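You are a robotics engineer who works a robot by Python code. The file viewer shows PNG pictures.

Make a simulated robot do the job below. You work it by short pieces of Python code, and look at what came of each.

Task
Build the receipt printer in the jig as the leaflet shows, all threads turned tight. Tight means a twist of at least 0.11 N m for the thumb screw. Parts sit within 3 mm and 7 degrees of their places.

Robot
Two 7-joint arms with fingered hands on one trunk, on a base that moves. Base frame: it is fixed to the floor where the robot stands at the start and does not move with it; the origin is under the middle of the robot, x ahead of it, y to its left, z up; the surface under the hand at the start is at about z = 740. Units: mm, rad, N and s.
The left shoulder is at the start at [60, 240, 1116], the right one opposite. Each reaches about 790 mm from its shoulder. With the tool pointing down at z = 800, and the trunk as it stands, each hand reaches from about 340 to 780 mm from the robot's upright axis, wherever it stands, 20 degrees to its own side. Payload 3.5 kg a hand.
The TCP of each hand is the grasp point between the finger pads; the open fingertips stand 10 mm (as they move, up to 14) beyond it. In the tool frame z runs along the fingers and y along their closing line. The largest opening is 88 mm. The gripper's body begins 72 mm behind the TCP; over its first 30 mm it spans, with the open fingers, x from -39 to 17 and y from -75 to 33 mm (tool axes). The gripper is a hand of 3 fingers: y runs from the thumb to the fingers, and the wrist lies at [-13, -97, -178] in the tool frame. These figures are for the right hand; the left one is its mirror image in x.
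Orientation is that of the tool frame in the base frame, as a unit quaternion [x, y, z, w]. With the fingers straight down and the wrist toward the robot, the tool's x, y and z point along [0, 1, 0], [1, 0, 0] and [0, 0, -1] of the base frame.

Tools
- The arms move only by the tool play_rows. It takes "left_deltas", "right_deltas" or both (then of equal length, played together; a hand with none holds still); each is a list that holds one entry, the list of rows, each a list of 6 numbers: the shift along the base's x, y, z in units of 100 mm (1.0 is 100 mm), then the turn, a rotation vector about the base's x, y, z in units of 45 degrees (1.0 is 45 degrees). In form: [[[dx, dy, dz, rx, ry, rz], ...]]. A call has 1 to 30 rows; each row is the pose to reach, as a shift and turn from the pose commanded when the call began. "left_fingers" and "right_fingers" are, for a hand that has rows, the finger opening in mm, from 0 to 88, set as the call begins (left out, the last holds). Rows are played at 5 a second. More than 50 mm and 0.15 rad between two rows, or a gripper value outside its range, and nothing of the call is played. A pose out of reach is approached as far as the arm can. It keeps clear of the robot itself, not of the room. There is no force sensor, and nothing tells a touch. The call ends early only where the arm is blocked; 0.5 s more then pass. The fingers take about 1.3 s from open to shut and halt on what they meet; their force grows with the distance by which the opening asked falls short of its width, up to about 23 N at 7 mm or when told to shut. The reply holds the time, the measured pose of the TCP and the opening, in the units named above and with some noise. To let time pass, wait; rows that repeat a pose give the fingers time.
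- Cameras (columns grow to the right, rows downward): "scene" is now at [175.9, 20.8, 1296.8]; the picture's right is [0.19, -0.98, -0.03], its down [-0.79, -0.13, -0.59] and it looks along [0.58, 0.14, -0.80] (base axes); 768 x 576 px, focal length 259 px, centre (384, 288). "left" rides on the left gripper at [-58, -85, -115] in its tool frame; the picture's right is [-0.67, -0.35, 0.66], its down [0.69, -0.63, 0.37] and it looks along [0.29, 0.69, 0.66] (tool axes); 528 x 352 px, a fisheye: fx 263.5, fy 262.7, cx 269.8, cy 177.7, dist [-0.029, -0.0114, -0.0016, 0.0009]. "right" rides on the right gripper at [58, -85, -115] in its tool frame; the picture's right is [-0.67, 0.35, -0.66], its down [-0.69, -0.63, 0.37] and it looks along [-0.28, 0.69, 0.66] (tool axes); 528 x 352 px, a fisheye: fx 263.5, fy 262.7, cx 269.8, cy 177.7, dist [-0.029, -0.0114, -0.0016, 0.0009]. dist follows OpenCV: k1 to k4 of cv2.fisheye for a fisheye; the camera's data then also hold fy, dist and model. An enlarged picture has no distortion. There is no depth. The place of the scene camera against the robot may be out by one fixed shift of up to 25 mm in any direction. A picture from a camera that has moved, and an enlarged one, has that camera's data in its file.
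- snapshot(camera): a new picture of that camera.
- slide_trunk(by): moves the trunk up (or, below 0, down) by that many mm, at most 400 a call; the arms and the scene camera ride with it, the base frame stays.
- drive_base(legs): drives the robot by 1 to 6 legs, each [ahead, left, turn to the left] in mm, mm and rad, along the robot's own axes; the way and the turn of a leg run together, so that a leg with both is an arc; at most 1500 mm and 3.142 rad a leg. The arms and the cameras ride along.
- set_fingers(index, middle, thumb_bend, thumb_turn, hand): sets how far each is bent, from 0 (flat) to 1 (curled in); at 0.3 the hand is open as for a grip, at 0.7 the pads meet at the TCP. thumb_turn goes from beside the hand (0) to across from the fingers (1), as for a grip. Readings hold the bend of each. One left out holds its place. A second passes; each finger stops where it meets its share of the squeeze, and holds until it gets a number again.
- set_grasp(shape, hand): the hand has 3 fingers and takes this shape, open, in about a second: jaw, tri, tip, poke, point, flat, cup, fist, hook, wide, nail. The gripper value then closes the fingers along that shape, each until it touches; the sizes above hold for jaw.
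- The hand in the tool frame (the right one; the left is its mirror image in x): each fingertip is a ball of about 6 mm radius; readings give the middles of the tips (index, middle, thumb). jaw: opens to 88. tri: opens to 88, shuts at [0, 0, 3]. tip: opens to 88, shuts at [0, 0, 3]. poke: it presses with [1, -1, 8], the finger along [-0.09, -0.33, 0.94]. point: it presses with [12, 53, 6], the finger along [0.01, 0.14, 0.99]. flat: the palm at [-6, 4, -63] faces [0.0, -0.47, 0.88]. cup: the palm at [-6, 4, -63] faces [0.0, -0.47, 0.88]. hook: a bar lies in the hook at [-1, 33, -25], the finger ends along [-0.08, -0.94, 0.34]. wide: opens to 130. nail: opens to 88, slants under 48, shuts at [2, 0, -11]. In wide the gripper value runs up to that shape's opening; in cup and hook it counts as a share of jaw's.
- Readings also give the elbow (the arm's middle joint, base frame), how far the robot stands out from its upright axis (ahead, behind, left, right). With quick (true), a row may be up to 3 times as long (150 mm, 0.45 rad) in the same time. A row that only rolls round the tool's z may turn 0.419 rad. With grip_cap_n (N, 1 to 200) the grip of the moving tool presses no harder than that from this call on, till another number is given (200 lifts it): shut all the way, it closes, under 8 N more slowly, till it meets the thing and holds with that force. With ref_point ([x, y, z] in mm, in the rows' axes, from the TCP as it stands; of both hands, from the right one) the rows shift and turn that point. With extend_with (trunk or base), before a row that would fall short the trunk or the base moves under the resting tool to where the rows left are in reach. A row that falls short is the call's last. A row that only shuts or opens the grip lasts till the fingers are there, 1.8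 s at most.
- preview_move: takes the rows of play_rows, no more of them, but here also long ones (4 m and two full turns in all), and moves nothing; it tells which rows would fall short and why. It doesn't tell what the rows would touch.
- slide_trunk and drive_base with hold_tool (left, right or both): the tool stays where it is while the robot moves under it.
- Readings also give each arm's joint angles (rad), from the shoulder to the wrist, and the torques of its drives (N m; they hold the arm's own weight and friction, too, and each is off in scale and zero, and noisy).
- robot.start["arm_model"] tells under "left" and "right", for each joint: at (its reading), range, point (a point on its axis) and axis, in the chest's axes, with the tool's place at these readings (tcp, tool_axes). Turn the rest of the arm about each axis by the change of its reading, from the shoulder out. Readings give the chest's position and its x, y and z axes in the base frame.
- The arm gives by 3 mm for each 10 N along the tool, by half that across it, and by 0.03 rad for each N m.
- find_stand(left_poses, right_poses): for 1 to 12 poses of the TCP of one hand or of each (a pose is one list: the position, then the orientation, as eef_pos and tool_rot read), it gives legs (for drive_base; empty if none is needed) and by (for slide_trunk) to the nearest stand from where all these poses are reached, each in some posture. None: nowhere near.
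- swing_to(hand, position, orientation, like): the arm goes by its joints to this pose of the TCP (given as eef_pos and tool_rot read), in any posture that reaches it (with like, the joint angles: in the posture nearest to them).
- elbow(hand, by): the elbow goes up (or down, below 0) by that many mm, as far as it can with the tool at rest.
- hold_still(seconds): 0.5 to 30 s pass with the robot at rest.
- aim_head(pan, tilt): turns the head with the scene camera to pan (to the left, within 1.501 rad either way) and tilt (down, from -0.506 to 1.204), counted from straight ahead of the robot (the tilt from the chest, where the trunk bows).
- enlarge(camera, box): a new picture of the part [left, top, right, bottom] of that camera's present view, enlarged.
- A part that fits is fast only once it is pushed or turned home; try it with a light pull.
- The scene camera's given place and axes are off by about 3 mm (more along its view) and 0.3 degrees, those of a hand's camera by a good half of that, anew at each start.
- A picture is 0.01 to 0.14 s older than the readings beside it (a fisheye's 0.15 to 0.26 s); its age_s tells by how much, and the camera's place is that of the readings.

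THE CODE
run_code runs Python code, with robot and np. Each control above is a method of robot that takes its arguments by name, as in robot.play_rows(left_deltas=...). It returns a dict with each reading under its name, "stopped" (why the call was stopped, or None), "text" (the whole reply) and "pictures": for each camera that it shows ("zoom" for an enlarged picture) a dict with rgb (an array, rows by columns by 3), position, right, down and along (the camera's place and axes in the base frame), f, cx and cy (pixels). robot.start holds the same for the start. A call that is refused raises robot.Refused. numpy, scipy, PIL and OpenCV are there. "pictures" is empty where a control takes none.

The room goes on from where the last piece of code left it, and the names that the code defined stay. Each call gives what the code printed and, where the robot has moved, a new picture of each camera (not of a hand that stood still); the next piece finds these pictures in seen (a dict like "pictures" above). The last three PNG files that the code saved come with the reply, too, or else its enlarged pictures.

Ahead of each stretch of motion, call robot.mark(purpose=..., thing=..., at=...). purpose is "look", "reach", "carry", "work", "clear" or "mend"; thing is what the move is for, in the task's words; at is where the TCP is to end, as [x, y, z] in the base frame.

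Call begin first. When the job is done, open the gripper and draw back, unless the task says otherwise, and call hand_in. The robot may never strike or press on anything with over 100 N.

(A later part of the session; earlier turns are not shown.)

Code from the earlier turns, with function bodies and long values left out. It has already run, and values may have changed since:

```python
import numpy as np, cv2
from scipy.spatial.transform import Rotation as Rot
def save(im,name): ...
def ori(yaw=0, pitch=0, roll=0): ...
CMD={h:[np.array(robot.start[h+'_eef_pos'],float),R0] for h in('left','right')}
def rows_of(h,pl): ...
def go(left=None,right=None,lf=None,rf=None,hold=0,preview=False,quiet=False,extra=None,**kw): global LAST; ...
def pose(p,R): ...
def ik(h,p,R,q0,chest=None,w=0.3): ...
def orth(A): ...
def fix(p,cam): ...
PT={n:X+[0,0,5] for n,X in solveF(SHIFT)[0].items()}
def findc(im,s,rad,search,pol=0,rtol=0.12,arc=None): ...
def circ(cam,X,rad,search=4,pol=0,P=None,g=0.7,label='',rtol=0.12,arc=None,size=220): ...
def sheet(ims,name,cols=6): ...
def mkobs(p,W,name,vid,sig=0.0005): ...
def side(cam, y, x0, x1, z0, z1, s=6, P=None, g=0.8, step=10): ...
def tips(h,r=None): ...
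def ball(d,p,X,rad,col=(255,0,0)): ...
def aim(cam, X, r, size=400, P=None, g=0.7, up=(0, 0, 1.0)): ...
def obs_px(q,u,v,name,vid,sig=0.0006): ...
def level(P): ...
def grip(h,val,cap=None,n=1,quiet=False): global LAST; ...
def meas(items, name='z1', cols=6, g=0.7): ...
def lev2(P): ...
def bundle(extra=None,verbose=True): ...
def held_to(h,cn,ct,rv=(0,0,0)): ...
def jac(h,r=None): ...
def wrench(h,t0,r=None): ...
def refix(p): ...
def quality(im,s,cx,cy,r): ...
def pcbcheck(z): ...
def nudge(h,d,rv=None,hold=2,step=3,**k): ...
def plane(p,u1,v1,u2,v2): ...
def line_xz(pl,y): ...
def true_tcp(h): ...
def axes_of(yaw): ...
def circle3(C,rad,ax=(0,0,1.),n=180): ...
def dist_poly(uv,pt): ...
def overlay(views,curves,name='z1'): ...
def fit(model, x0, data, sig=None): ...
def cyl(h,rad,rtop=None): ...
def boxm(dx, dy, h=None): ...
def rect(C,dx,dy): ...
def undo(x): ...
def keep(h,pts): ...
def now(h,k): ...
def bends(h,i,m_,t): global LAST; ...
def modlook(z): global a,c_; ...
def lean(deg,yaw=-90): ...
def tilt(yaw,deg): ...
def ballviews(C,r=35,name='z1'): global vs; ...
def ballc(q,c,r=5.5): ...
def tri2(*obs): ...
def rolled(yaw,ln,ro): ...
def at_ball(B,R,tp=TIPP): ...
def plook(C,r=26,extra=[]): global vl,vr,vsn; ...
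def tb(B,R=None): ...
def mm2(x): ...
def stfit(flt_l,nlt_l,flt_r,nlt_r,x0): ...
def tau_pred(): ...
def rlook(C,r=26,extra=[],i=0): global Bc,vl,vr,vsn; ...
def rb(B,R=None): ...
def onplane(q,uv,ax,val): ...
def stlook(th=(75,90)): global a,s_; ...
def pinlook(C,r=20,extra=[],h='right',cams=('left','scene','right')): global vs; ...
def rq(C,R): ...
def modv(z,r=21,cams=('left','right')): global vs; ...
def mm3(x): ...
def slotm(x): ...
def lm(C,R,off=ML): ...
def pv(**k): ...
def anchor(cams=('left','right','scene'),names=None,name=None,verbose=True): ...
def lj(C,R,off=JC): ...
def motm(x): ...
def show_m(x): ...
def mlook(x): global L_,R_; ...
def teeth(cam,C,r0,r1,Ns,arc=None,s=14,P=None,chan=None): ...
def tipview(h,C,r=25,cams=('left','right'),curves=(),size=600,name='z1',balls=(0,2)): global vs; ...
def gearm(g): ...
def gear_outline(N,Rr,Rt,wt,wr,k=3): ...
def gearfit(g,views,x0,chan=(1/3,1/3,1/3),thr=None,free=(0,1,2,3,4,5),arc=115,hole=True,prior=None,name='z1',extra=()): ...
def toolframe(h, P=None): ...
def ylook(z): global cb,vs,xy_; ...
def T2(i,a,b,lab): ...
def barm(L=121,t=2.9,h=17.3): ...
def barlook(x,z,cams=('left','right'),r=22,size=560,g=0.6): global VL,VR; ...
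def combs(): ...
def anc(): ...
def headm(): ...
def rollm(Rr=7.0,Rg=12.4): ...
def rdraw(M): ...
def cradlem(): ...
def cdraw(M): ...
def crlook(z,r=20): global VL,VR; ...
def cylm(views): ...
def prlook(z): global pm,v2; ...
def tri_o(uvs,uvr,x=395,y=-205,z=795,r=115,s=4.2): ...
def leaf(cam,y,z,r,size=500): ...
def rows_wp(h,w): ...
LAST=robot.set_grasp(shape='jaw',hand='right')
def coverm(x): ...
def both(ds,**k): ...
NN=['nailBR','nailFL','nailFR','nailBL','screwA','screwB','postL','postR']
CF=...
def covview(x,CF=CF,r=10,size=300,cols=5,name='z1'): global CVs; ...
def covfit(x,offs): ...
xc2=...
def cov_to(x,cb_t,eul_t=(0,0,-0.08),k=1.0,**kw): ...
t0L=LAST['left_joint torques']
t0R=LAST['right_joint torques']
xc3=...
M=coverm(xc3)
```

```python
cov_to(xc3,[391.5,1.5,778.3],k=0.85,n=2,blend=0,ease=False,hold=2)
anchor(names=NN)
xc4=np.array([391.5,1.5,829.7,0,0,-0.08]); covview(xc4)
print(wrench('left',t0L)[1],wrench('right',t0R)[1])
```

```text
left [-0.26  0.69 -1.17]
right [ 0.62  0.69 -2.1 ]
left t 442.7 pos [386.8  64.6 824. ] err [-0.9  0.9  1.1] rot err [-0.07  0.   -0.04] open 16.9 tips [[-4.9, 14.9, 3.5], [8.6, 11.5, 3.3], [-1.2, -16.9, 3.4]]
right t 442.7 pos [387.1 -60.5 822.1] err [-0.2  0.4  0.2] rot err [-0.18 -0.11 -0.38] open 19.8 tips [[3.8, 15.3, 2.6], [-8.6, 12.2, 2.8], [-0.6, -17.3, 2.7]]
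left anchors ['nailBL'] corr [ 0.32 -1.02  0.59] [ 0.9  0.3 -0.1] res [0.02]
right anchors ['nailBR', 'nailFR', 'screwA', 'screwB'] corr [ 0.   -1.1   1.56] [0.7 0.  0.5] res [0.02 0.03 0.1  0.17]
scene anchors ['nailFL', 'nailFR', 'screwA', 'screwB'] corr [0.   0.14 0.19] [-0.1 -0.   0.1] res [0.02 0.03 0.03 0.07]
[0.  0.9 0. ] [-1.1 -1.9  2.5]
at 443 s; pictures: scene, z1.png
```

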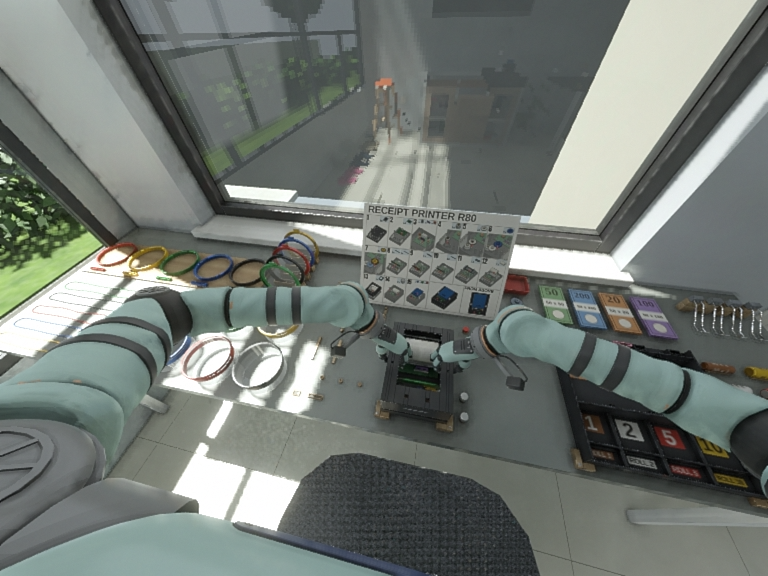

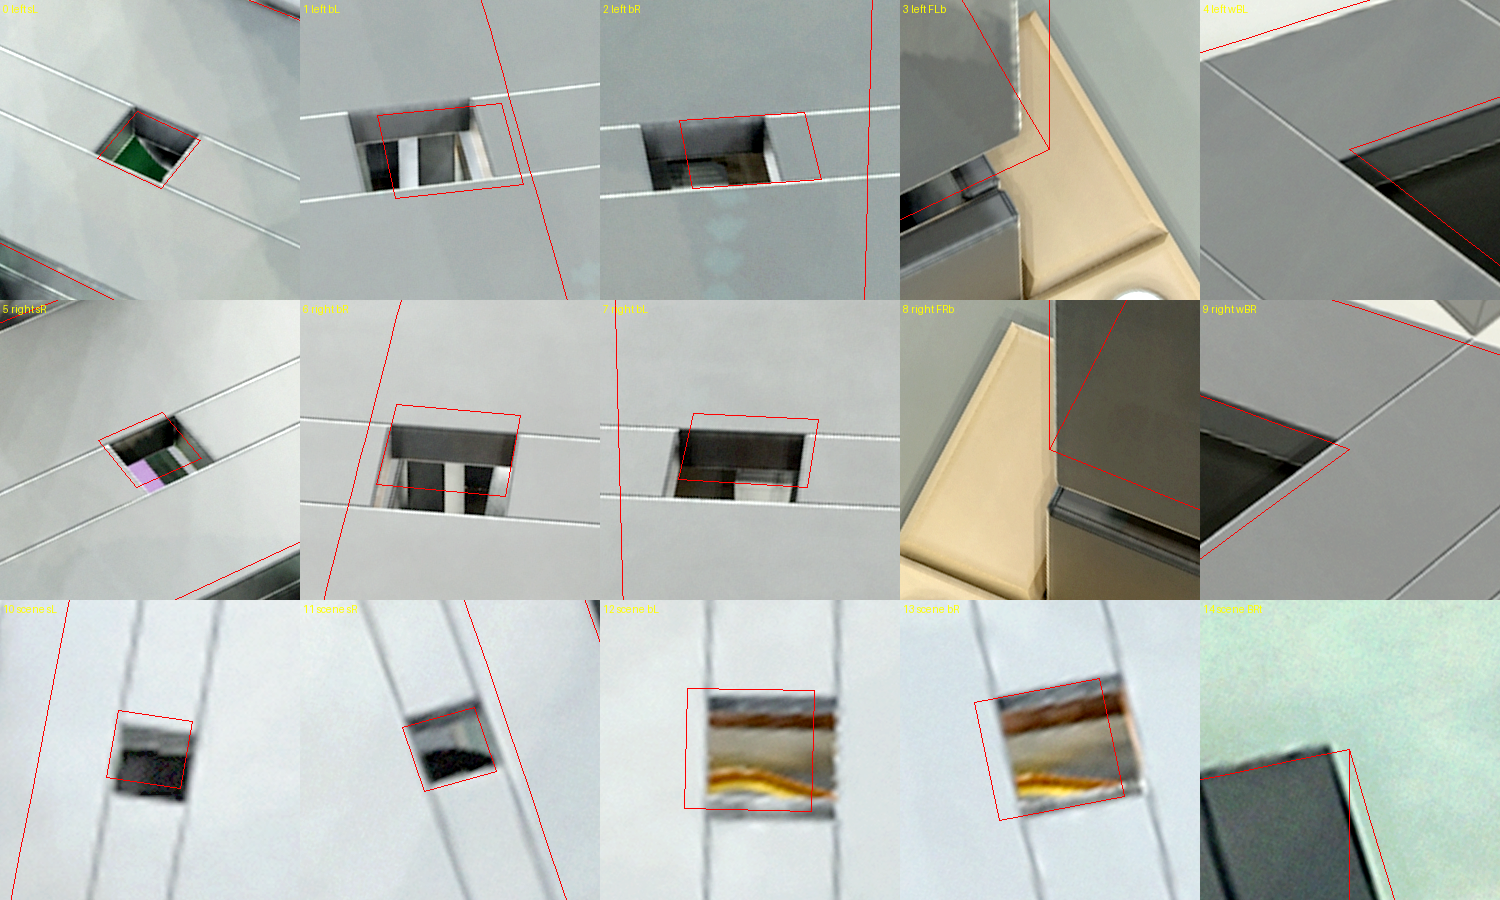

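```python
xc4=covfit(xc4,[None]*5+[(12,4),(-5,20),(-13,17),(7,34),(-10,-9),(5,12),(2,-6),(22,9),(21,-4),(-20,-4)])
M=coverm(xc4); print({k:M[k].round(1) for k in('FLb','FRb','BLb','BRb','sL','sR','cb')})
anchor(cams=('left',),names=NN,name='z2')
```

```text
fit [391.22   1.24 829.73   0.43  -0.32   0.77] res px [-0.  2.  3.  1.  2. -2.  0. -4.  1.  0. -1.  2.  1. -1.  0.  1.  1.  2. -1. -2. -0. -0.  0.  0. -0.  1.]
{'FLb': array([290.5,  75.3, 778.3]), 'FRb': array([292.5, -74.7, 777.2]), 'BLb': array([490.5,  78. , 779.5]), 'BRb': array([492.5, -72. , 778.3]), 'sL': array([378.4,  64.1, 830.1]), 'sR': array([380.1, -61.9, 829.2]), 'cb': array([391.5,   1.6, 778.3])}
left anchors ['nailBL'] corr [ 0.32 -1.02  0.59] [ 0.9  0.3 -0.1] res [0.02]
at 443 s; pictures: z2.png
```

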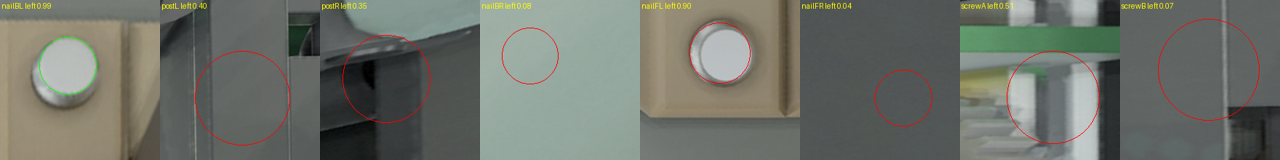

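```python
cov_to(xc4,[391.5,1.5,773.5],k=0.42,n=3,blend=0,ease=False,hold=2)
anchor(names=NN)
xc5=np.array([391.5,1.5,824.9,0,0,-0.08]); covview(xc5)
print(wrench('left',t0L)[1],wrench('right',t0R)[1])
```

```text
left [ 0.49  0.11 -5.02]
right [-0.29  0.11 -4.63]
left t 444.0 pos [389.   63.7 817.1] err [ 0.8 -0.1 -0.8] rot err [ 0.11 -0.13  0.32] open 17.0 tips [[-4.9, 14.9, 3.5], [8.6, 11.5, 3.3], [-1.2, -16.9, 3.4]]
right t 444.0 pos [387.1 -61.5 818.5] err [ 0.1 -0.7  1.2] rot err [-0.   -0.36  0.09] open 20.4 tips [[3.8, 15.3, 2.6], [-8.8, 12.3, 2.7], [0.4, -17.6, 1.9]]
left anchors ['nailFL', 'nailBL'] corr [-0.05 -2.01 -1.98] [-0.  -0.  -0.9] res [0.05 0.03]
right anchors ['nailBR', 'nailFR', 'screwA', 'screwB'] corr [-0.36 -0.74  1.85] [ 0.9 -0.2 -0.5] res [0.02 0.09 0.04 0.27]
scene anchors ['nailFL', 'nailFR', 'screwA', 'screwB'] corr [-0.01  0.13  0.14] [-0.1 -0.   0.2] res [0.02 0.04 0.03 0.09]
[-0.3  0.4 -0.2] [ 0.2  0.2 -0.8]
at 444 s; pictures: scene, right, left, z1.png
```

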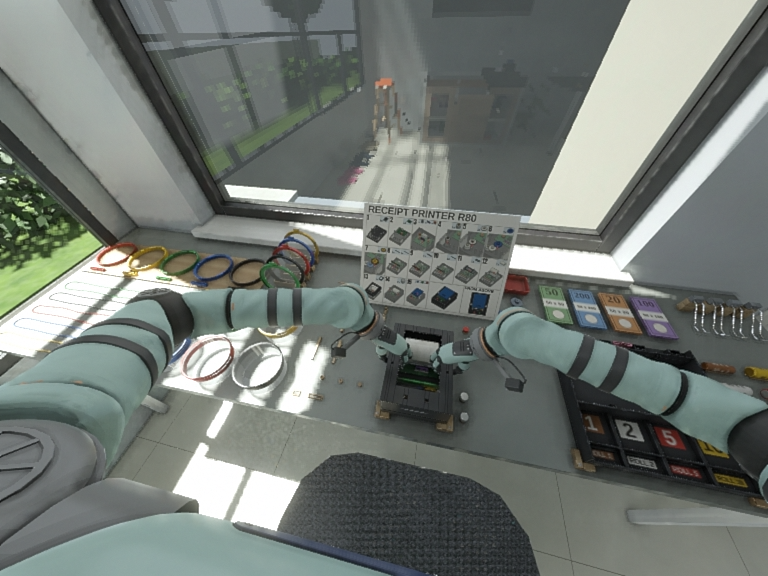

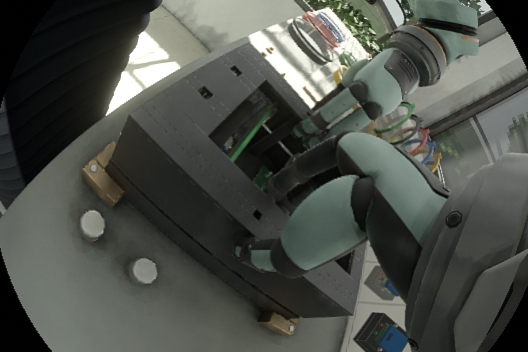

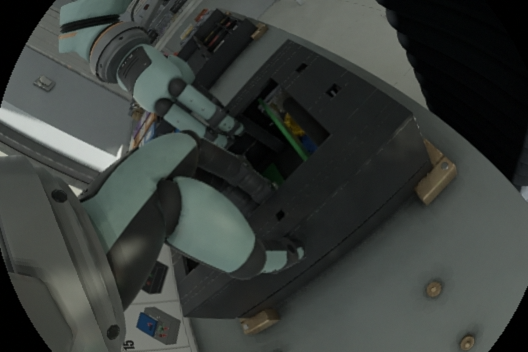

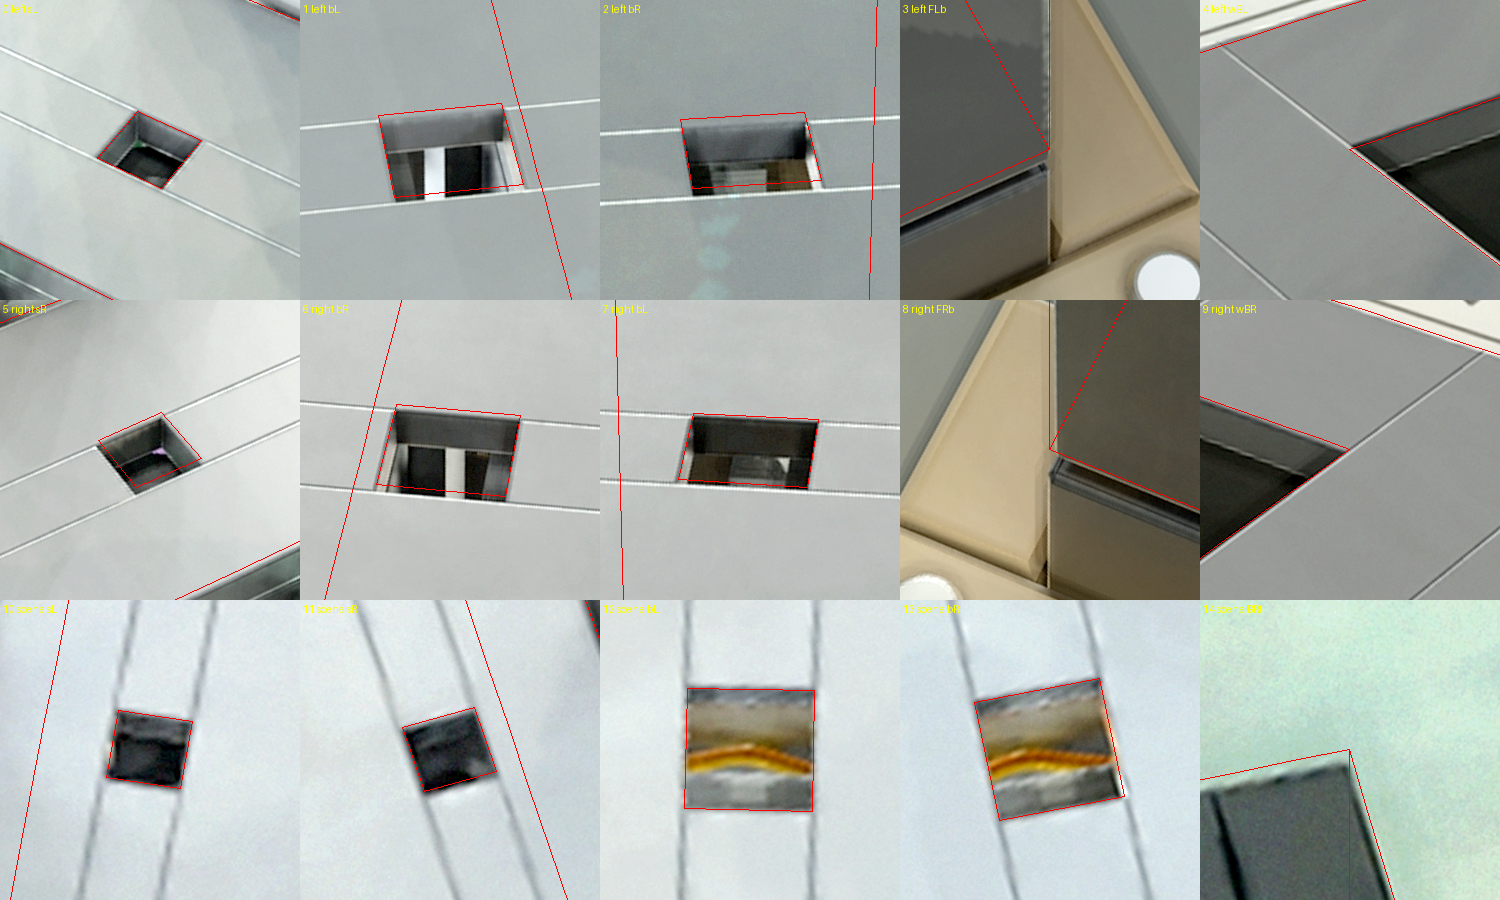

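```python
both([[0,0,-6.0]],n=3,ease=False,hold=2)
anchor(names=NN)
xc6=np.array([391.5,1.5,820.8,0,0,-0.08]); covview(xc6)
print(wrench('left',t0L)[1],wrench('right',t0R)[1])
VA=[aim('left',[391,76,769],105,780,g=0.55),aim('right',[391,-73,769],105,780,g=0.55)]; save(np.hstack([q['rgb'] for q in VA]),'z2')
```

```text
left t 445.4 pos [387.5  64.  812.7] err [-0.7  0.2  0.8] rot err [ 0.11 -0.02 -0.02] open 16.9 tips [[-6.7, 13.0, 3.0], [8.6, 11.5, 3.3], [-0.2, -16.2, 2.4]]
right t 445.4 pos [387.1 -60.9 812.1] err [ 0.1 -0.1  0.8] rot err [ 0.11 -0.25  0.21] open 19.5 tips [[5.6, 14.2, 2.3], [-8.8, 12.3, 2.7], [0.4, -17.6, 1.9]]
left anchors ['nailBL'] corr [ 0.03 -0.28  0.18] [0.3 0.  0. ] res [0.01]
right anchors ['nailBR', 'nailFR', 'screwA', 'screwB'] corr [-0.32 -1.81  1.11] [ 0.5 -0.1  0.4] res [0.01 0.05 0.05 0.39]
scene anchors ['nailFL', 'nailFR', 'screwA', 'screwB'] corr [-0.03  0.15  0.18] [-0.1 -0.1  0.2] res [0.02 0.04 0.03 0.08]
[0.2 0.7 3. ] [ 0.6 -1.4  4. ]
at 445 s; pictures: scene, right, left, z1.png, z2.png
```

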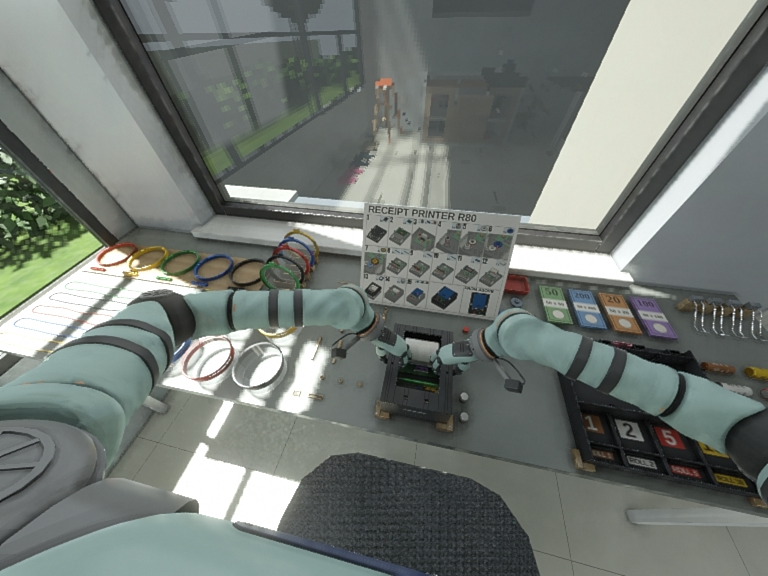

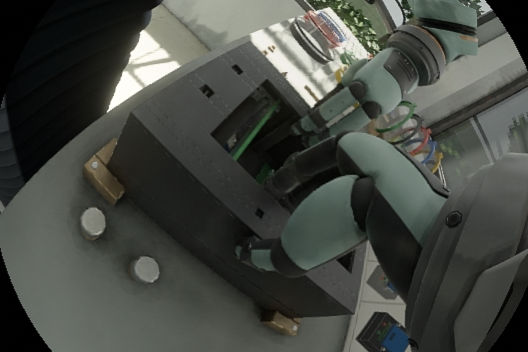

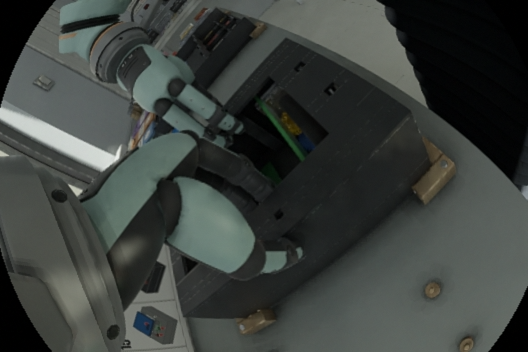

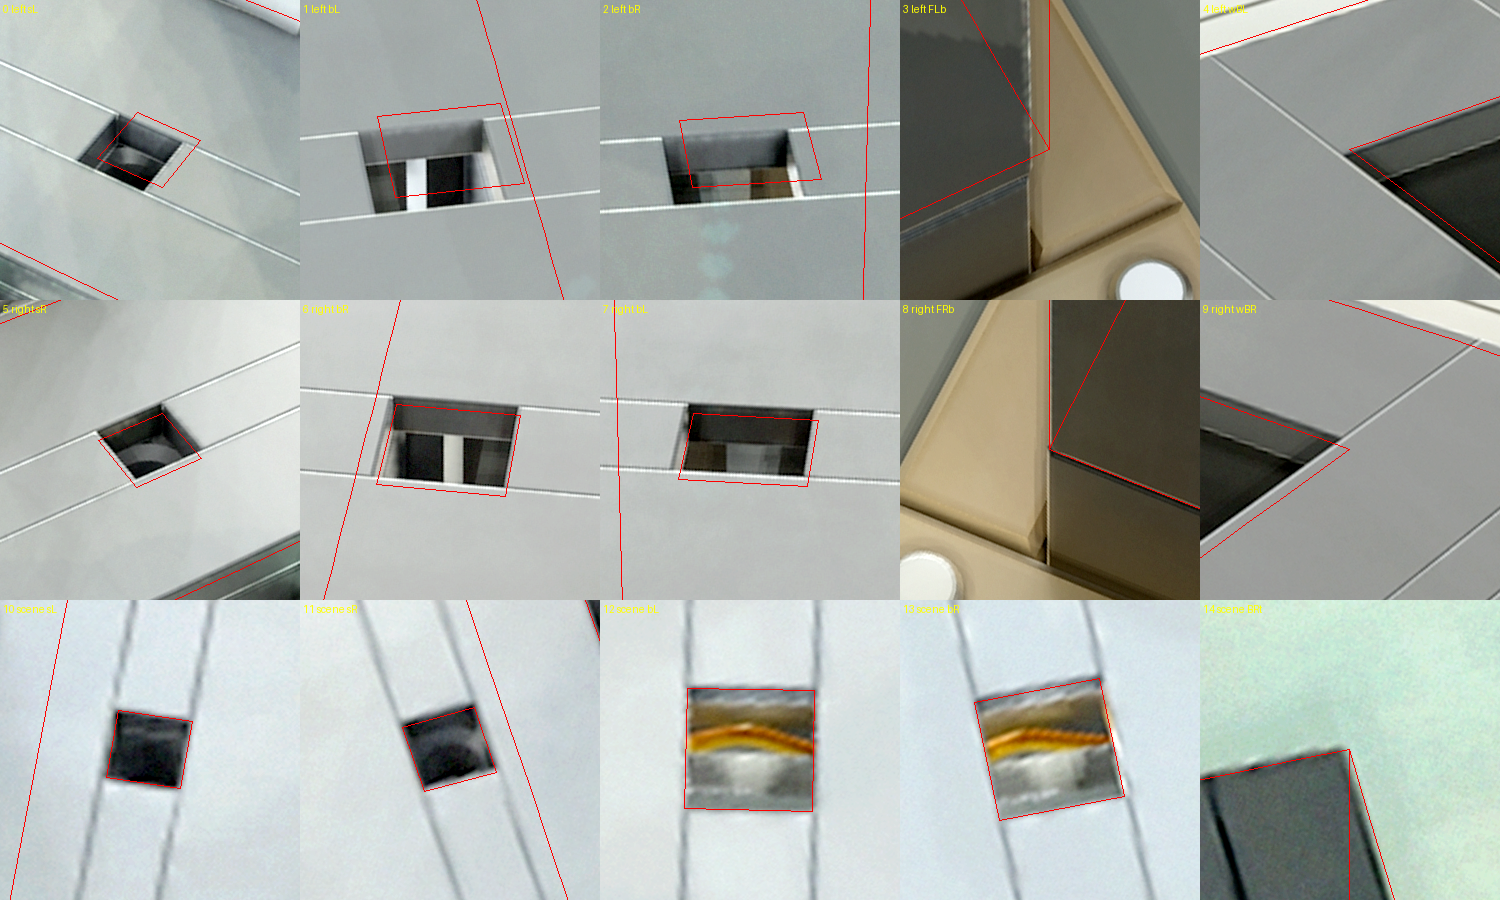

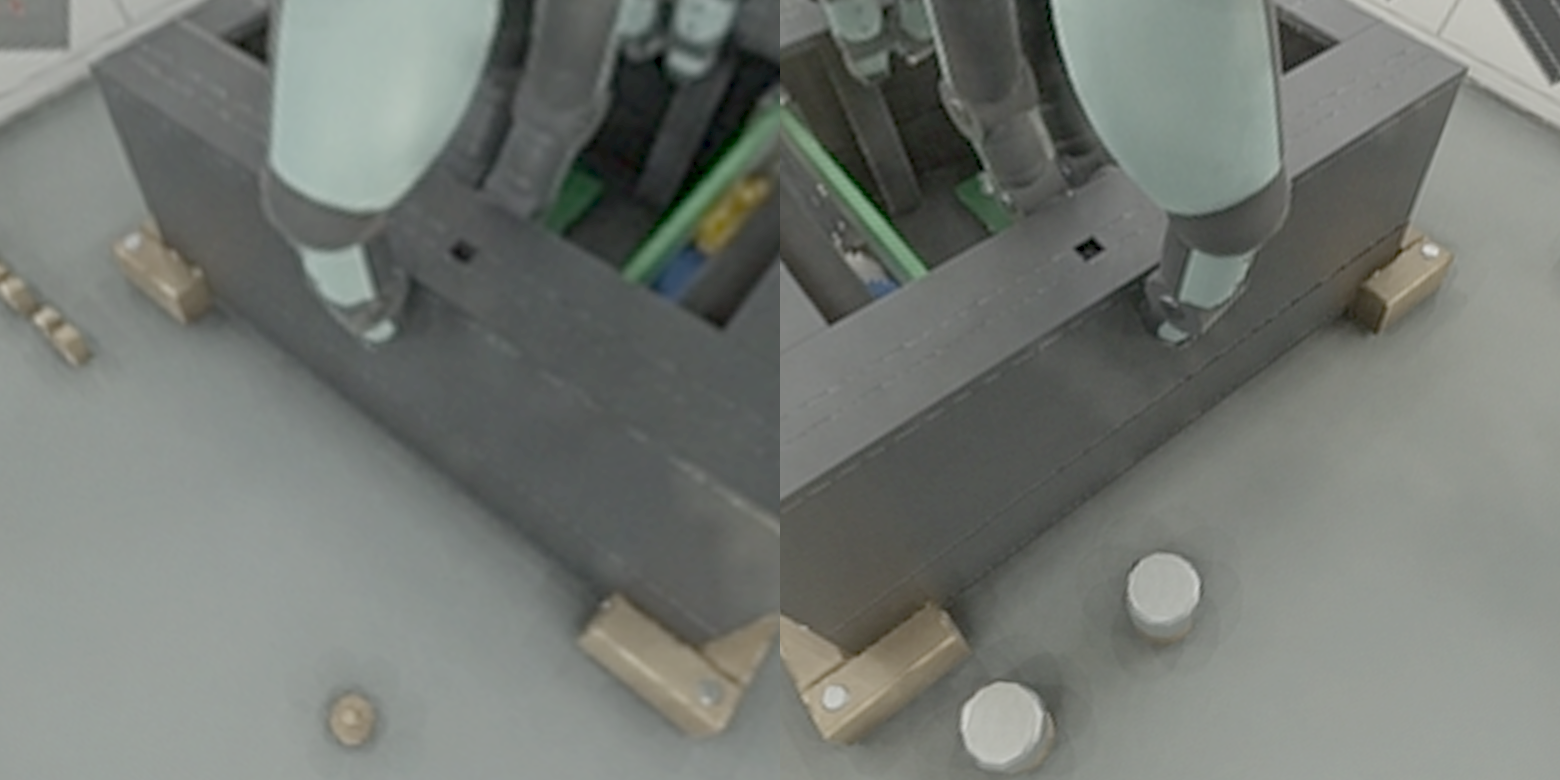

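```python
VA=[aim('left',[491,76,769],16,380,g=.5),aim('left',[292,76,769],16,380,g=.5),aim('right',[292,-73,769],16,380,g=.5),aim('right',[491,-73,769],16,380,g=.5)]
VB=[aim('right',[356.6,-111.2,756],20,380),aim('right',[311.3,-110.8,756],20,380),aim('scene',[356.6,-111.2,756],20,380),aim('scene',[391,1.5,769]-np.array([100,0,0]),80,380,g=.5)]
save(np.vstack([np.hstack([q['rgb'] for q in VA]),np.hstack([q['rgb'] for q in VB])]),'z1')
print(LAST["left joints allow a turn about the tool's z of"], [ (k,LAST[k]) for k in LAST if 'allow' in k])
for h,s in(('left',-1),('right',1)):
  for P_ in([379.5,-61.5,830],[379.5,64.5,830]):
    for d in(1,-1):
        q=np.array(LAST[h+'_joint angles']); out=[]
        for k in range(0,14):
            y=s*90+d*15*k; r=ik(h,np.array(P_),ori(y),q); q=np.array(r[0])
            if k%2==0 or r[1]>0.5: out.append('%d:%s e%.1f m%.2f'%(y,np.round(q,1).tolist(),r[1],r[2]))
            if r[1]>2: break
        print(h,P_); print('  '+'\n  '.join(out))
```

```text
[3.84, -2.443] [("left joints allow a turn about the tool's z of", [3.84, -2.443]), ("right joints allow a turn about the tool's z of", [2.269, -3.84])]
left [379.5, -61.5, 830]
  -90:[0.9, 0.4, -1.2, 1.6, 1.5, -1.1, -0.1] e0.0 m0.84
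  -60:[0.8, 0.4, -1.2, 1.8, 1.0, -1.2, 0.7] e0.0 m0.71
  -30:[0.8, 0.3, -1.2, 1.8, 0.7, -1.6, 1.5] e0.0 m0.67
  0:[0.6, 0.1, -1.0, 1.8, 0.6, -2.1, 1.9] e0.0 m0.48
  30:[0.5, -0.2, -0.9, 1.5, 0.4, -2.4, 2.3] e0.0 m0.19
  60:[0.5, -0.4, -0.7, 1.3, 0.5, -2.8, 2.9] e0.0 m0.00
  75:[0.5, -0.4, -0.6, 1.3, 0.5, -2.7, 3.0] e31.4 m0.00
left [379.5, -61.5, 830]
  -90:[0.9, 0.4, -1.2, 1.6, 1.5, -1.1, -0.1] e0.0 m0.84
  -120:[0.9, 0.3, -1.0, 1.4, 1.8, -1.5, -0.6] e0.0 m0.68
  -150:[1.0, 0.1, -1.0, 1.1, 2.1, -1.9, -1.0] e0.0 m0.54
  -180:[1.2, -0.0, -1.1, 0.8, 2.3, -2.2, -1.4] e0.0 m0.39
  -210:[1.3, -0.1, -1.3, 0.7, 2.4, -2.4, -1.7] e0.0 m0.26
  -240:[1.4, -0.2, -1.5, 0.7, 2.4, -2.4, -2.1] e0.0 m0.23
  -270:[1.4, -0.1, -1.6, 1.0, 2.2, -2.3, -2.4] e0.0 m0.28
left [379.5, 64.5, 830]
  -90:[0.7, 0.7, -1.0, 1.8, 1.6, -1.2, -0.3] e0.0 m0.68
  -60:[0.5, 0.7, -0.9, 2.0, 1.1, -1.2, 0.4] e0.0 m0.51
  -30:[0.4, 0.6, -0.8, 2.1, 0.7, -1.5, 1.0] e0.0 m0.42
  0:[0.3, 0.2, -0.7, 2.1, 0.4, -1.9, 1.4] e0.0 m0.45
  30:[0.2, -0.0, -0.7, 1.9, 0.2, -2.2, 1.8] e0.0 m0.37
  60:[0.2, -0.3, -0.5, 1.7, 0.1, -2.5, 2.3] e0.0 m0.12
  90:[0.3, -0.4, -0.4, 1.6, 0.3, -2.8, 3.0] e11.3 m0.00
left [379.5, 64.5, 830]
  -90:[0.7, 0.7, -1.0, 1.8, 1.6, -1.2, -0.3] e0.0 m0.68
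  -120:[0.8, 0.6, -0.9, 1.6, 2.0, -1.6, -0.7] e0.0 m0.89
  -150:[0.9, 0.5, -1.0, 1.4, 2.2, -1.9, -1.1] e0.0 m0.61
  -180:[1.2, 0.4, -1.3, 1.3, 2.4, -2.1, -1.4] e0.0 m0.43
  -210:[1.3, 0.4, -1.5, 1.3, 2.5, -2.1, -1.8] e0.0 m0.38
  -240:[1.4, 0.3, -1.7, 1.4, 2.4, -2.1, -2.1] e0.0 m0.49
  -270:[1.5, 0.3, -1.8, 1.6, 2.1, -2.2, -2.4] e0.0 m0.65
right [379.5, -61.5, 830]
  90:[0.7, 0.7, -0.9, 1.8, 1.6, -1.2, -0.3] e0.0 m0.69
  120:[0.8, 0.6, -0.9, 1.6, 2.0, -1.6, -0.7] e0.0 m0.90
  150:[1.0, 0.5, -1.0, 1.4, 2.2, -1.9, -1.1] e0.0 m0.62
  180:[1.2, 0.4, -1.3, 1.3, 2.4, -2.1, -1.4] e0.0 m0.43
  210:[1.3, 0.3, -1.5, 1.3, 2.5, -2.1, -1.7] e0.0 m0.37
  240:[1.4, 0.3, -1.7, 1.3, 2.4, -2.1, -2.1] e0.0 m0.48
  270:[1.5, 0.3, -1.8, 1.5, 2.1, -2.2, -2.4] e0.0 m0.65
right [379.5, -61.5, 830]
  90:[0.7, 0.7, -0.9, 1.8, 1.6, -1.2, -0.3] e0.0 m0.69
  60:[0.6, 0.7, -0.9, 2.0, 1.1, -1.2, 0.4] e0.0 m0.52
  30:[0.5, 0.6, -0.9, 2.1, 0.7, -1.5, 1.1] e0.0 m0.43
  0:[0.3, 0.2, -0.7, 2.1, 0.4, -1.9, 1.5] e0.0 m0.46
  -30:[0.2, -0.0, -0.7, 1.9, 0.2, -2.2, 1.9] e0.0 m0.36
  -60:[0.2, -0.3, -0.5, 1.7, 0.1, -2.5, 2.3] e0.0 m0.12
  -90:[0.3, -0.4, -0.4, 1.5, 0.3, -2.8, 3.0] e13.9 m0.00
right [379.5, 64.5, 830]
  90:[0.9, 0.4, -1.2, 1.6, 1.5, -1.1, -0.1] e0.0 m0.83
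  120:[0.9, 0.3, -1.0, 1.4, 1.8, -1.5, -0.6] e0.0 m0.67
  150:[1.1, 0.1, -1.0, 1.1, 2.1, -1.9, -1.0] e0.0 m0.52
  180:[1.2, -0.0, -1.1, 0.8, 2.3, -2.2, -1.4] e0.0 m0.37
  210:[1.3, -0.2, -1.3, 0.6, 2.4, -2.4, -1.7] e0.0 m0.22
  240:[1.4, -0.2, -1.5, 0.7, 2.4, -2.4, -2.1] e0.0 m0.19
  270:[1.4, -0.1, -1.6, 1.0, 2.2, -2.3, -2.4] e0.0 m0.25
right [379.5, 64.5, 830]
  90:[0.9, 0.4, -1.2, 1.6, 1.5, -1.1, -0.1] e0.0 m0.83
  60:[0.9, 0.4, -1.2, 1.8, 1.0, -1.2, 0.7] e0.0 m0.73
  30:[0.8, 0.3, -1.2, 1.8, 0.7, -1.6, 1.5] e0.0 m0.68
  0:[0.6, 0.1, -1.1, 1.7, 0.6, -2.1, 1.9] e0.0 m0.47
  -30:[0.5, -0.2, -0.9, 1.5, 0.4, -2.4, 2.3] e0.0 m0.18
  -60:[0.6, -0.4, -0.7, 1.2, 0.6, -2.8, 3.0] e0.0 m0.00
  -75:[0.5, -0.4, -0.6, 1.3, 0.5, -2.7, 3.0] e34.0 m0.00
at 445 s; pictures: z1.png
```

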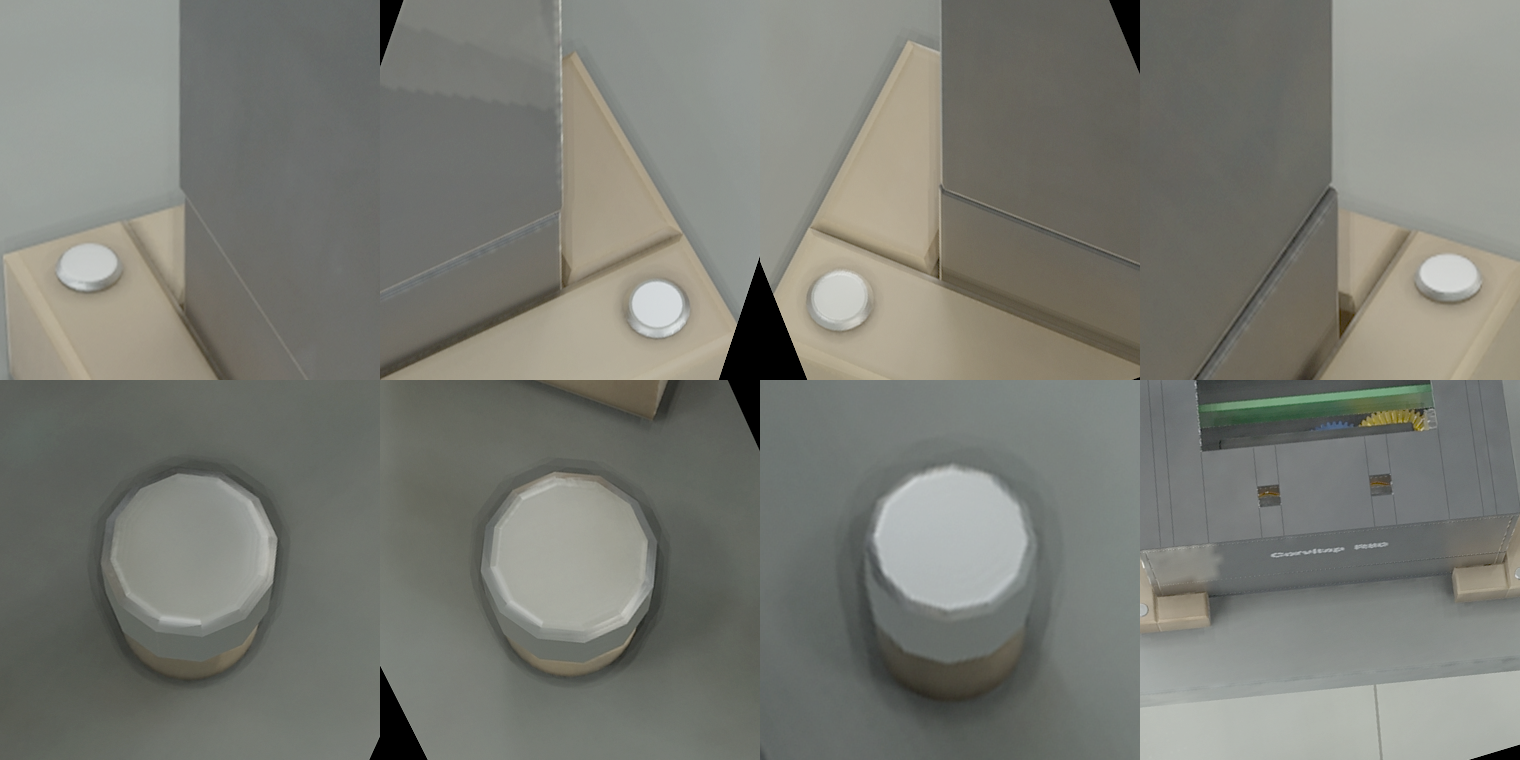

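```python
SBR=np.array([-2.2,0.8,3.3]); SBL=np.array([2.2,0.8,3.3])
B=np.array([311.3,-110.8,761.2]); pB,RB=at_ball(B,ori(163),SBR); print(pB)
pr=CMD['right'][0]; pl_=CMD['left'][0]
wr=[(pr+[0,1,32],None),(np.array([335,-112,855.]),ori(140)),(pB+[0,-2,70],RB),(pB+[0,0,20],RB)]
wl=[(pl_+[0,-1,32],None),(np.array([365,165,852.]),ori(-68))]
pv(left=wl,right=wr,step=35)
H=np.array([379.45,-61.5,831.])
w=wr+[(pB,RB),(pB+[0,0,100],RB),at_ball(H,ori(175),SBR),at_ball(H,ori(120),SBR),at_ball(H,ori(60),SBR),at_ball(H,ori(0),SBR),at_ball(H,ori(-25),SBR)]
def rows_abs(h,w):
    out=[]; R0_=CMD[h][1]; 
    for p,R in w:
        R=R if R is not None else R0_
        out.append((np.array(p,float),(R*R0_.inv()).as_rotvec()))
    return [rows_of(h,out)]
r=robot.preview_move(right_deltas=rows_abs('right',w)); print(r['text'][:700]); print(LAST['stands out'])
```

```text
[ 311.42182605 -113.13776783  764.5       ]
every row is in reach
every row is in reach
right fingertips at the last pose, as now bent (base frame): [[395.0, -60.0, 832.0], [387.0, -72.0, 831.0], [364.0, -52.0, 832.0]]
[454.0, 230.0, 465.0, 469.0]
at 445 s; pictures: scene
```

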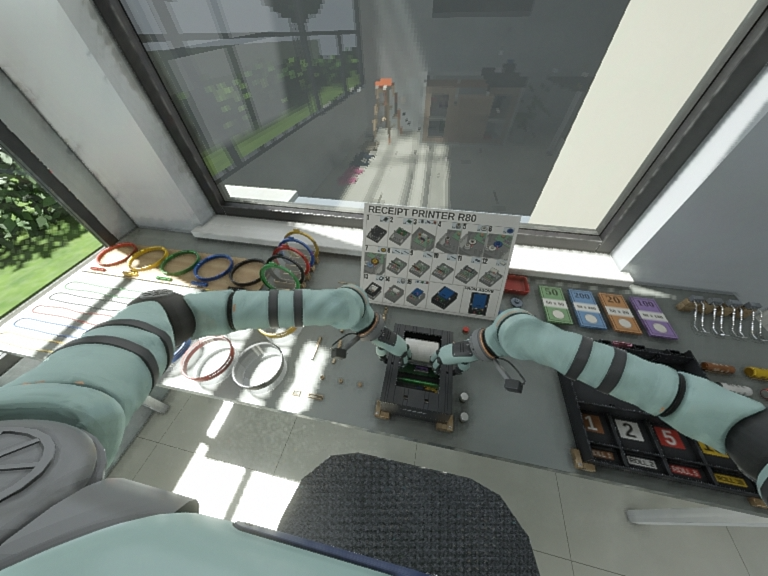

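```python
robot.mark(purpose='clear',thing='cover',at=[365,165,852])
LAST=robot.play_rows(left_deltas=[[[0.]*6]],right_deltas=[[[0.]*6]],left_fingers=38.,right_fingers=38.)
go(left=wl[:1],right=wr[:1],step=16,ease=False,quiet=True)
robot.mark(purpose='reach',thing='thumb screw',at=pB.tolist())
go(left=wl[1:],right=wr[1:],step=35,blend=15,hold=2,rf=30)
print(LAST['right_joint angles'])
anchor(names=['nailBR','nailFL','nailFR','nailBL','screwA','screwB'])
def headc(C,r=8.7,h=12.3):
    C=np.array(C,float); return [(circle3(C,r-1),(255,0,0)),(circle3(C-[0,0,1],r),(255,0,0)),(circle3(C-[0,0,h],r),(255,255,0))]
tipview('right',[311.3,-110.8,770],32,('right','scene'),headc(PT['screwB']),600,'z1',(0,1,2))
```

```text
left t 451.6 pos [364.  167.  852.9] err [-1.   2.   0.9] rot err [ 0.   -0.    0.15] open 38.3 tips [[-5.4, 25.1, 2.5], [9.2, 25.8, 3.6], [-0.7, -25.2, 3.5]]
right t 451.6 pos [ 311.1 -112.1  783. ] err [-0.3  1.  -1.5] rot err [ 0.12  0.23 -0.15] open 30.0 tips [[4.5, 21.7, 3.2], [-9.0, 21.7, 3.2], [0.3, -21.4, 2.4]]
[0.911, 0.674, -1.274, 1.63, 2.19, -1.724, -1.292]
left anchors []
right anchors ['screwA', 'screwB'] corr [ 0.67 -1.3   1.07] [0.6 0.4 0. ] res [0.14 0.07]
scene anchors ['nailFL', 'nailFR'] corr [-0.04  0.06 -0.05] [-0.2  0.   0.2] res [0.01 0.01]
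true tcp [ 309.2 -111.7  783.3] tips [[287.2, -109.6, 780.2], [291.2, -96.7, 780.2], [329.6, -118.3, 780.8]]
at 452 s; pictures: scene, right, left, z1.png
```

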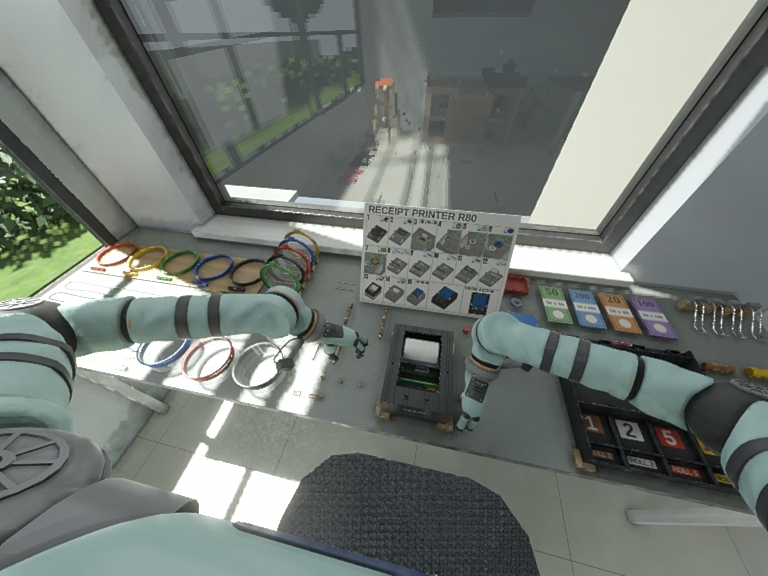

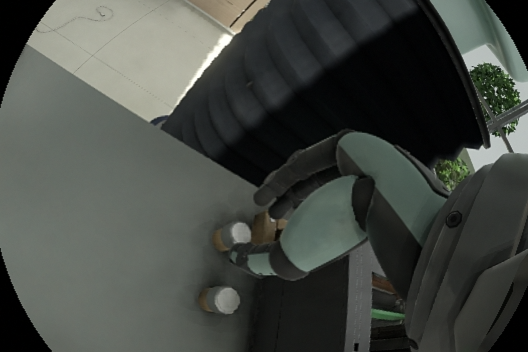

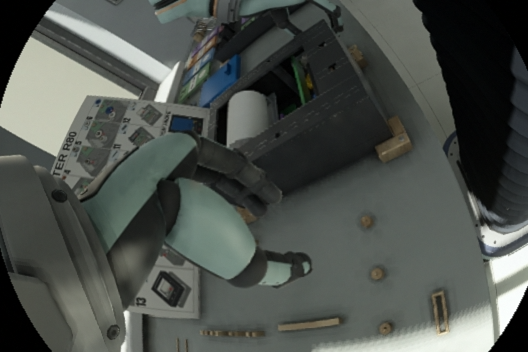

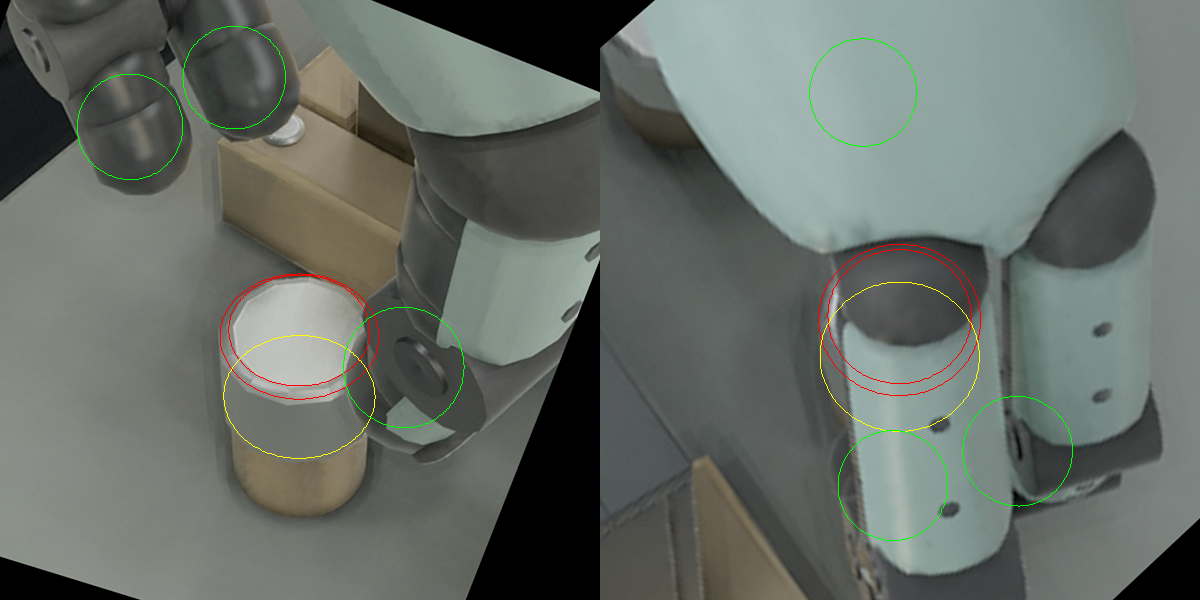

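```python
go(right=[(CMD['right'][0]+[1.4,-1.7,-10],None),(CMD['right'][0]+[1.4,-1.7,-18.4],None)],step=10,blend=3,hold=2)
anchor(cams=('right','scene'),names=['nailBR','nailFL','nailFR','nailBL','screwA','screwB'])
tipview('right',[311.3,-110.8,761],26,('right','scene'),headc(PT['screwB']),600,'z1',(0,1,2))
```

```text
right t 452.9 pos [ 313.4 -115.7  765.4] err [ 0.6 -0.9 -0.7] rot err [ 0.12  0.23 -0.25] open 30.0 tips [[4.5, 21.7, 3.2], [-9.0, 21.7, 3.2], [0.3, -21.4, 2.4]]
right anchors ['screwA', 'screwB'] corr [ 0.03 -0.64  0.09] [0.3 0.2 0.3] res [0.15 0.16]
scene anchors ['nailFL'] corr [-0.02  0.04 -0.02] [-0.1 -0.   0. ] res [0.]
true tcp [ 312.8 -115.9  765.6] tips [[290.7, -113.8, 762.5], [294.7, -100.9, 762.5], [333.1, -122.6, 763.1]]
at 453 s; pictures: scene, right, z1.png
```

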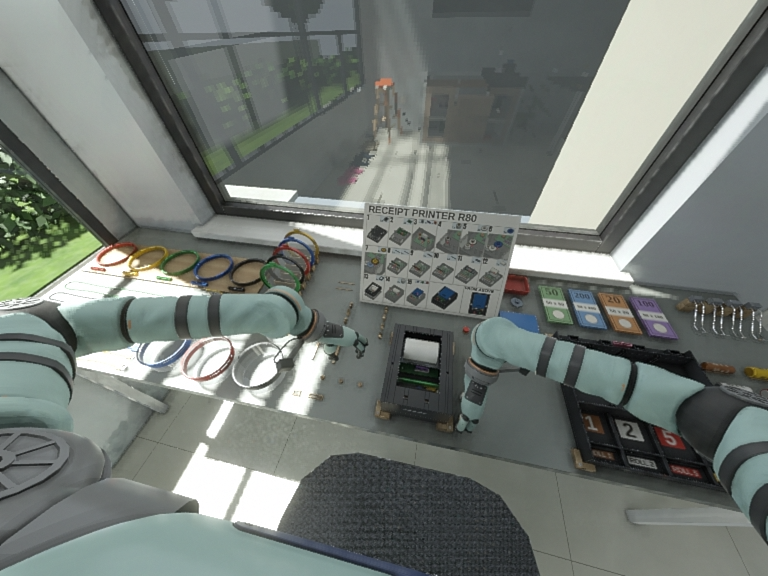

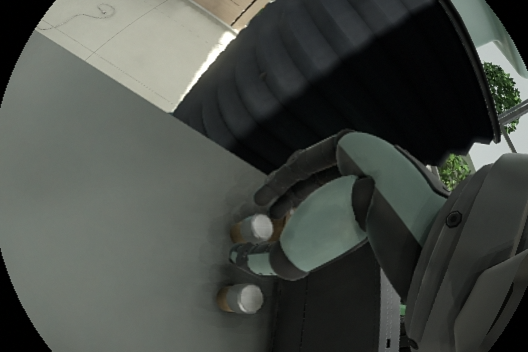

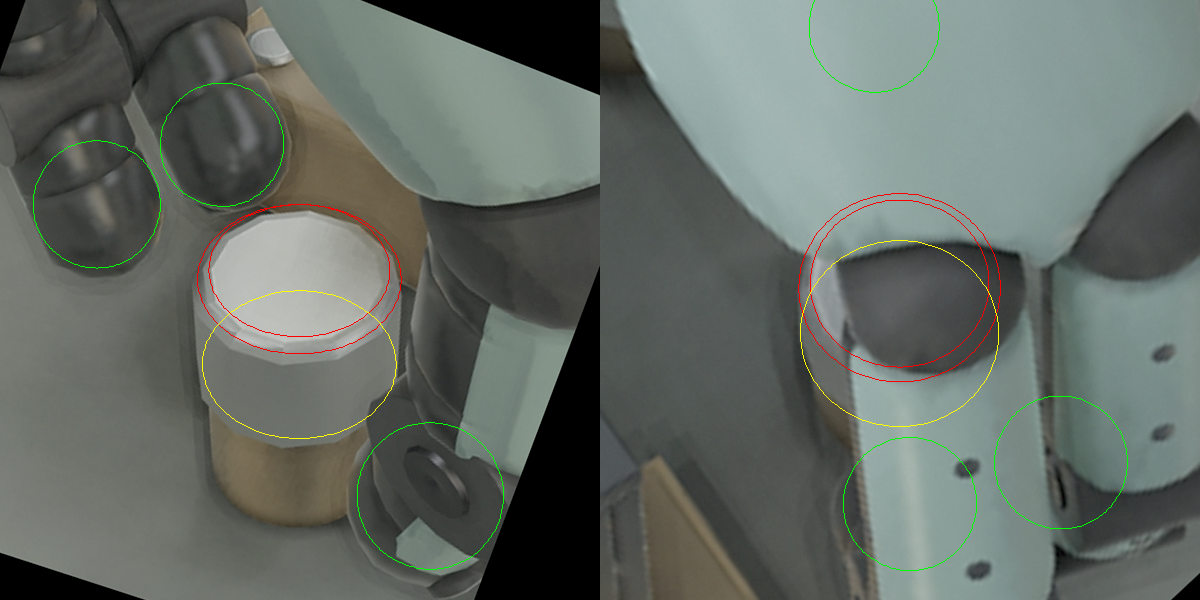

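```python
nudge('right',[-0.5,1.1,-1.2])
anchor(cams=('right',),names=['nailBR','nailFL','nailFR','nailBL','screwA','screwB'])
tipview('right',[311.3,-110.8,761],26,('right','scene'),headc(PT['screwB']-[0,0,.6]),600,'z1',(0,1,2))
```

```text
right t 453.6 pos [ 312.3 -114.2  765. ] err [-0.  -0.5  0.1] rot err [ 0.12  0.23 -0.25] open 30.0 tips [[4.5, 21.7, 3.2], [-9.0, 21.7, 3.2], [0.3, -21.4, 2.4]]
   torques [11.44, 3.45, 5.03, 1.83, 0.26, 0.25, -0.17]
right anchors ['screwA', 'screwB'] corr [ 0.37 -1.28 -0.02] [0.5 0.4 0.3] res [0.2  0.29]
true tcp [ 311.2 -114.5  765.8] tips [[289.1, -112.4, 762.7], [293.1, -99.5, 762.7], [331.5, -121.1, 763.3]]
at 454 s; pictures: scene, z1.png
```

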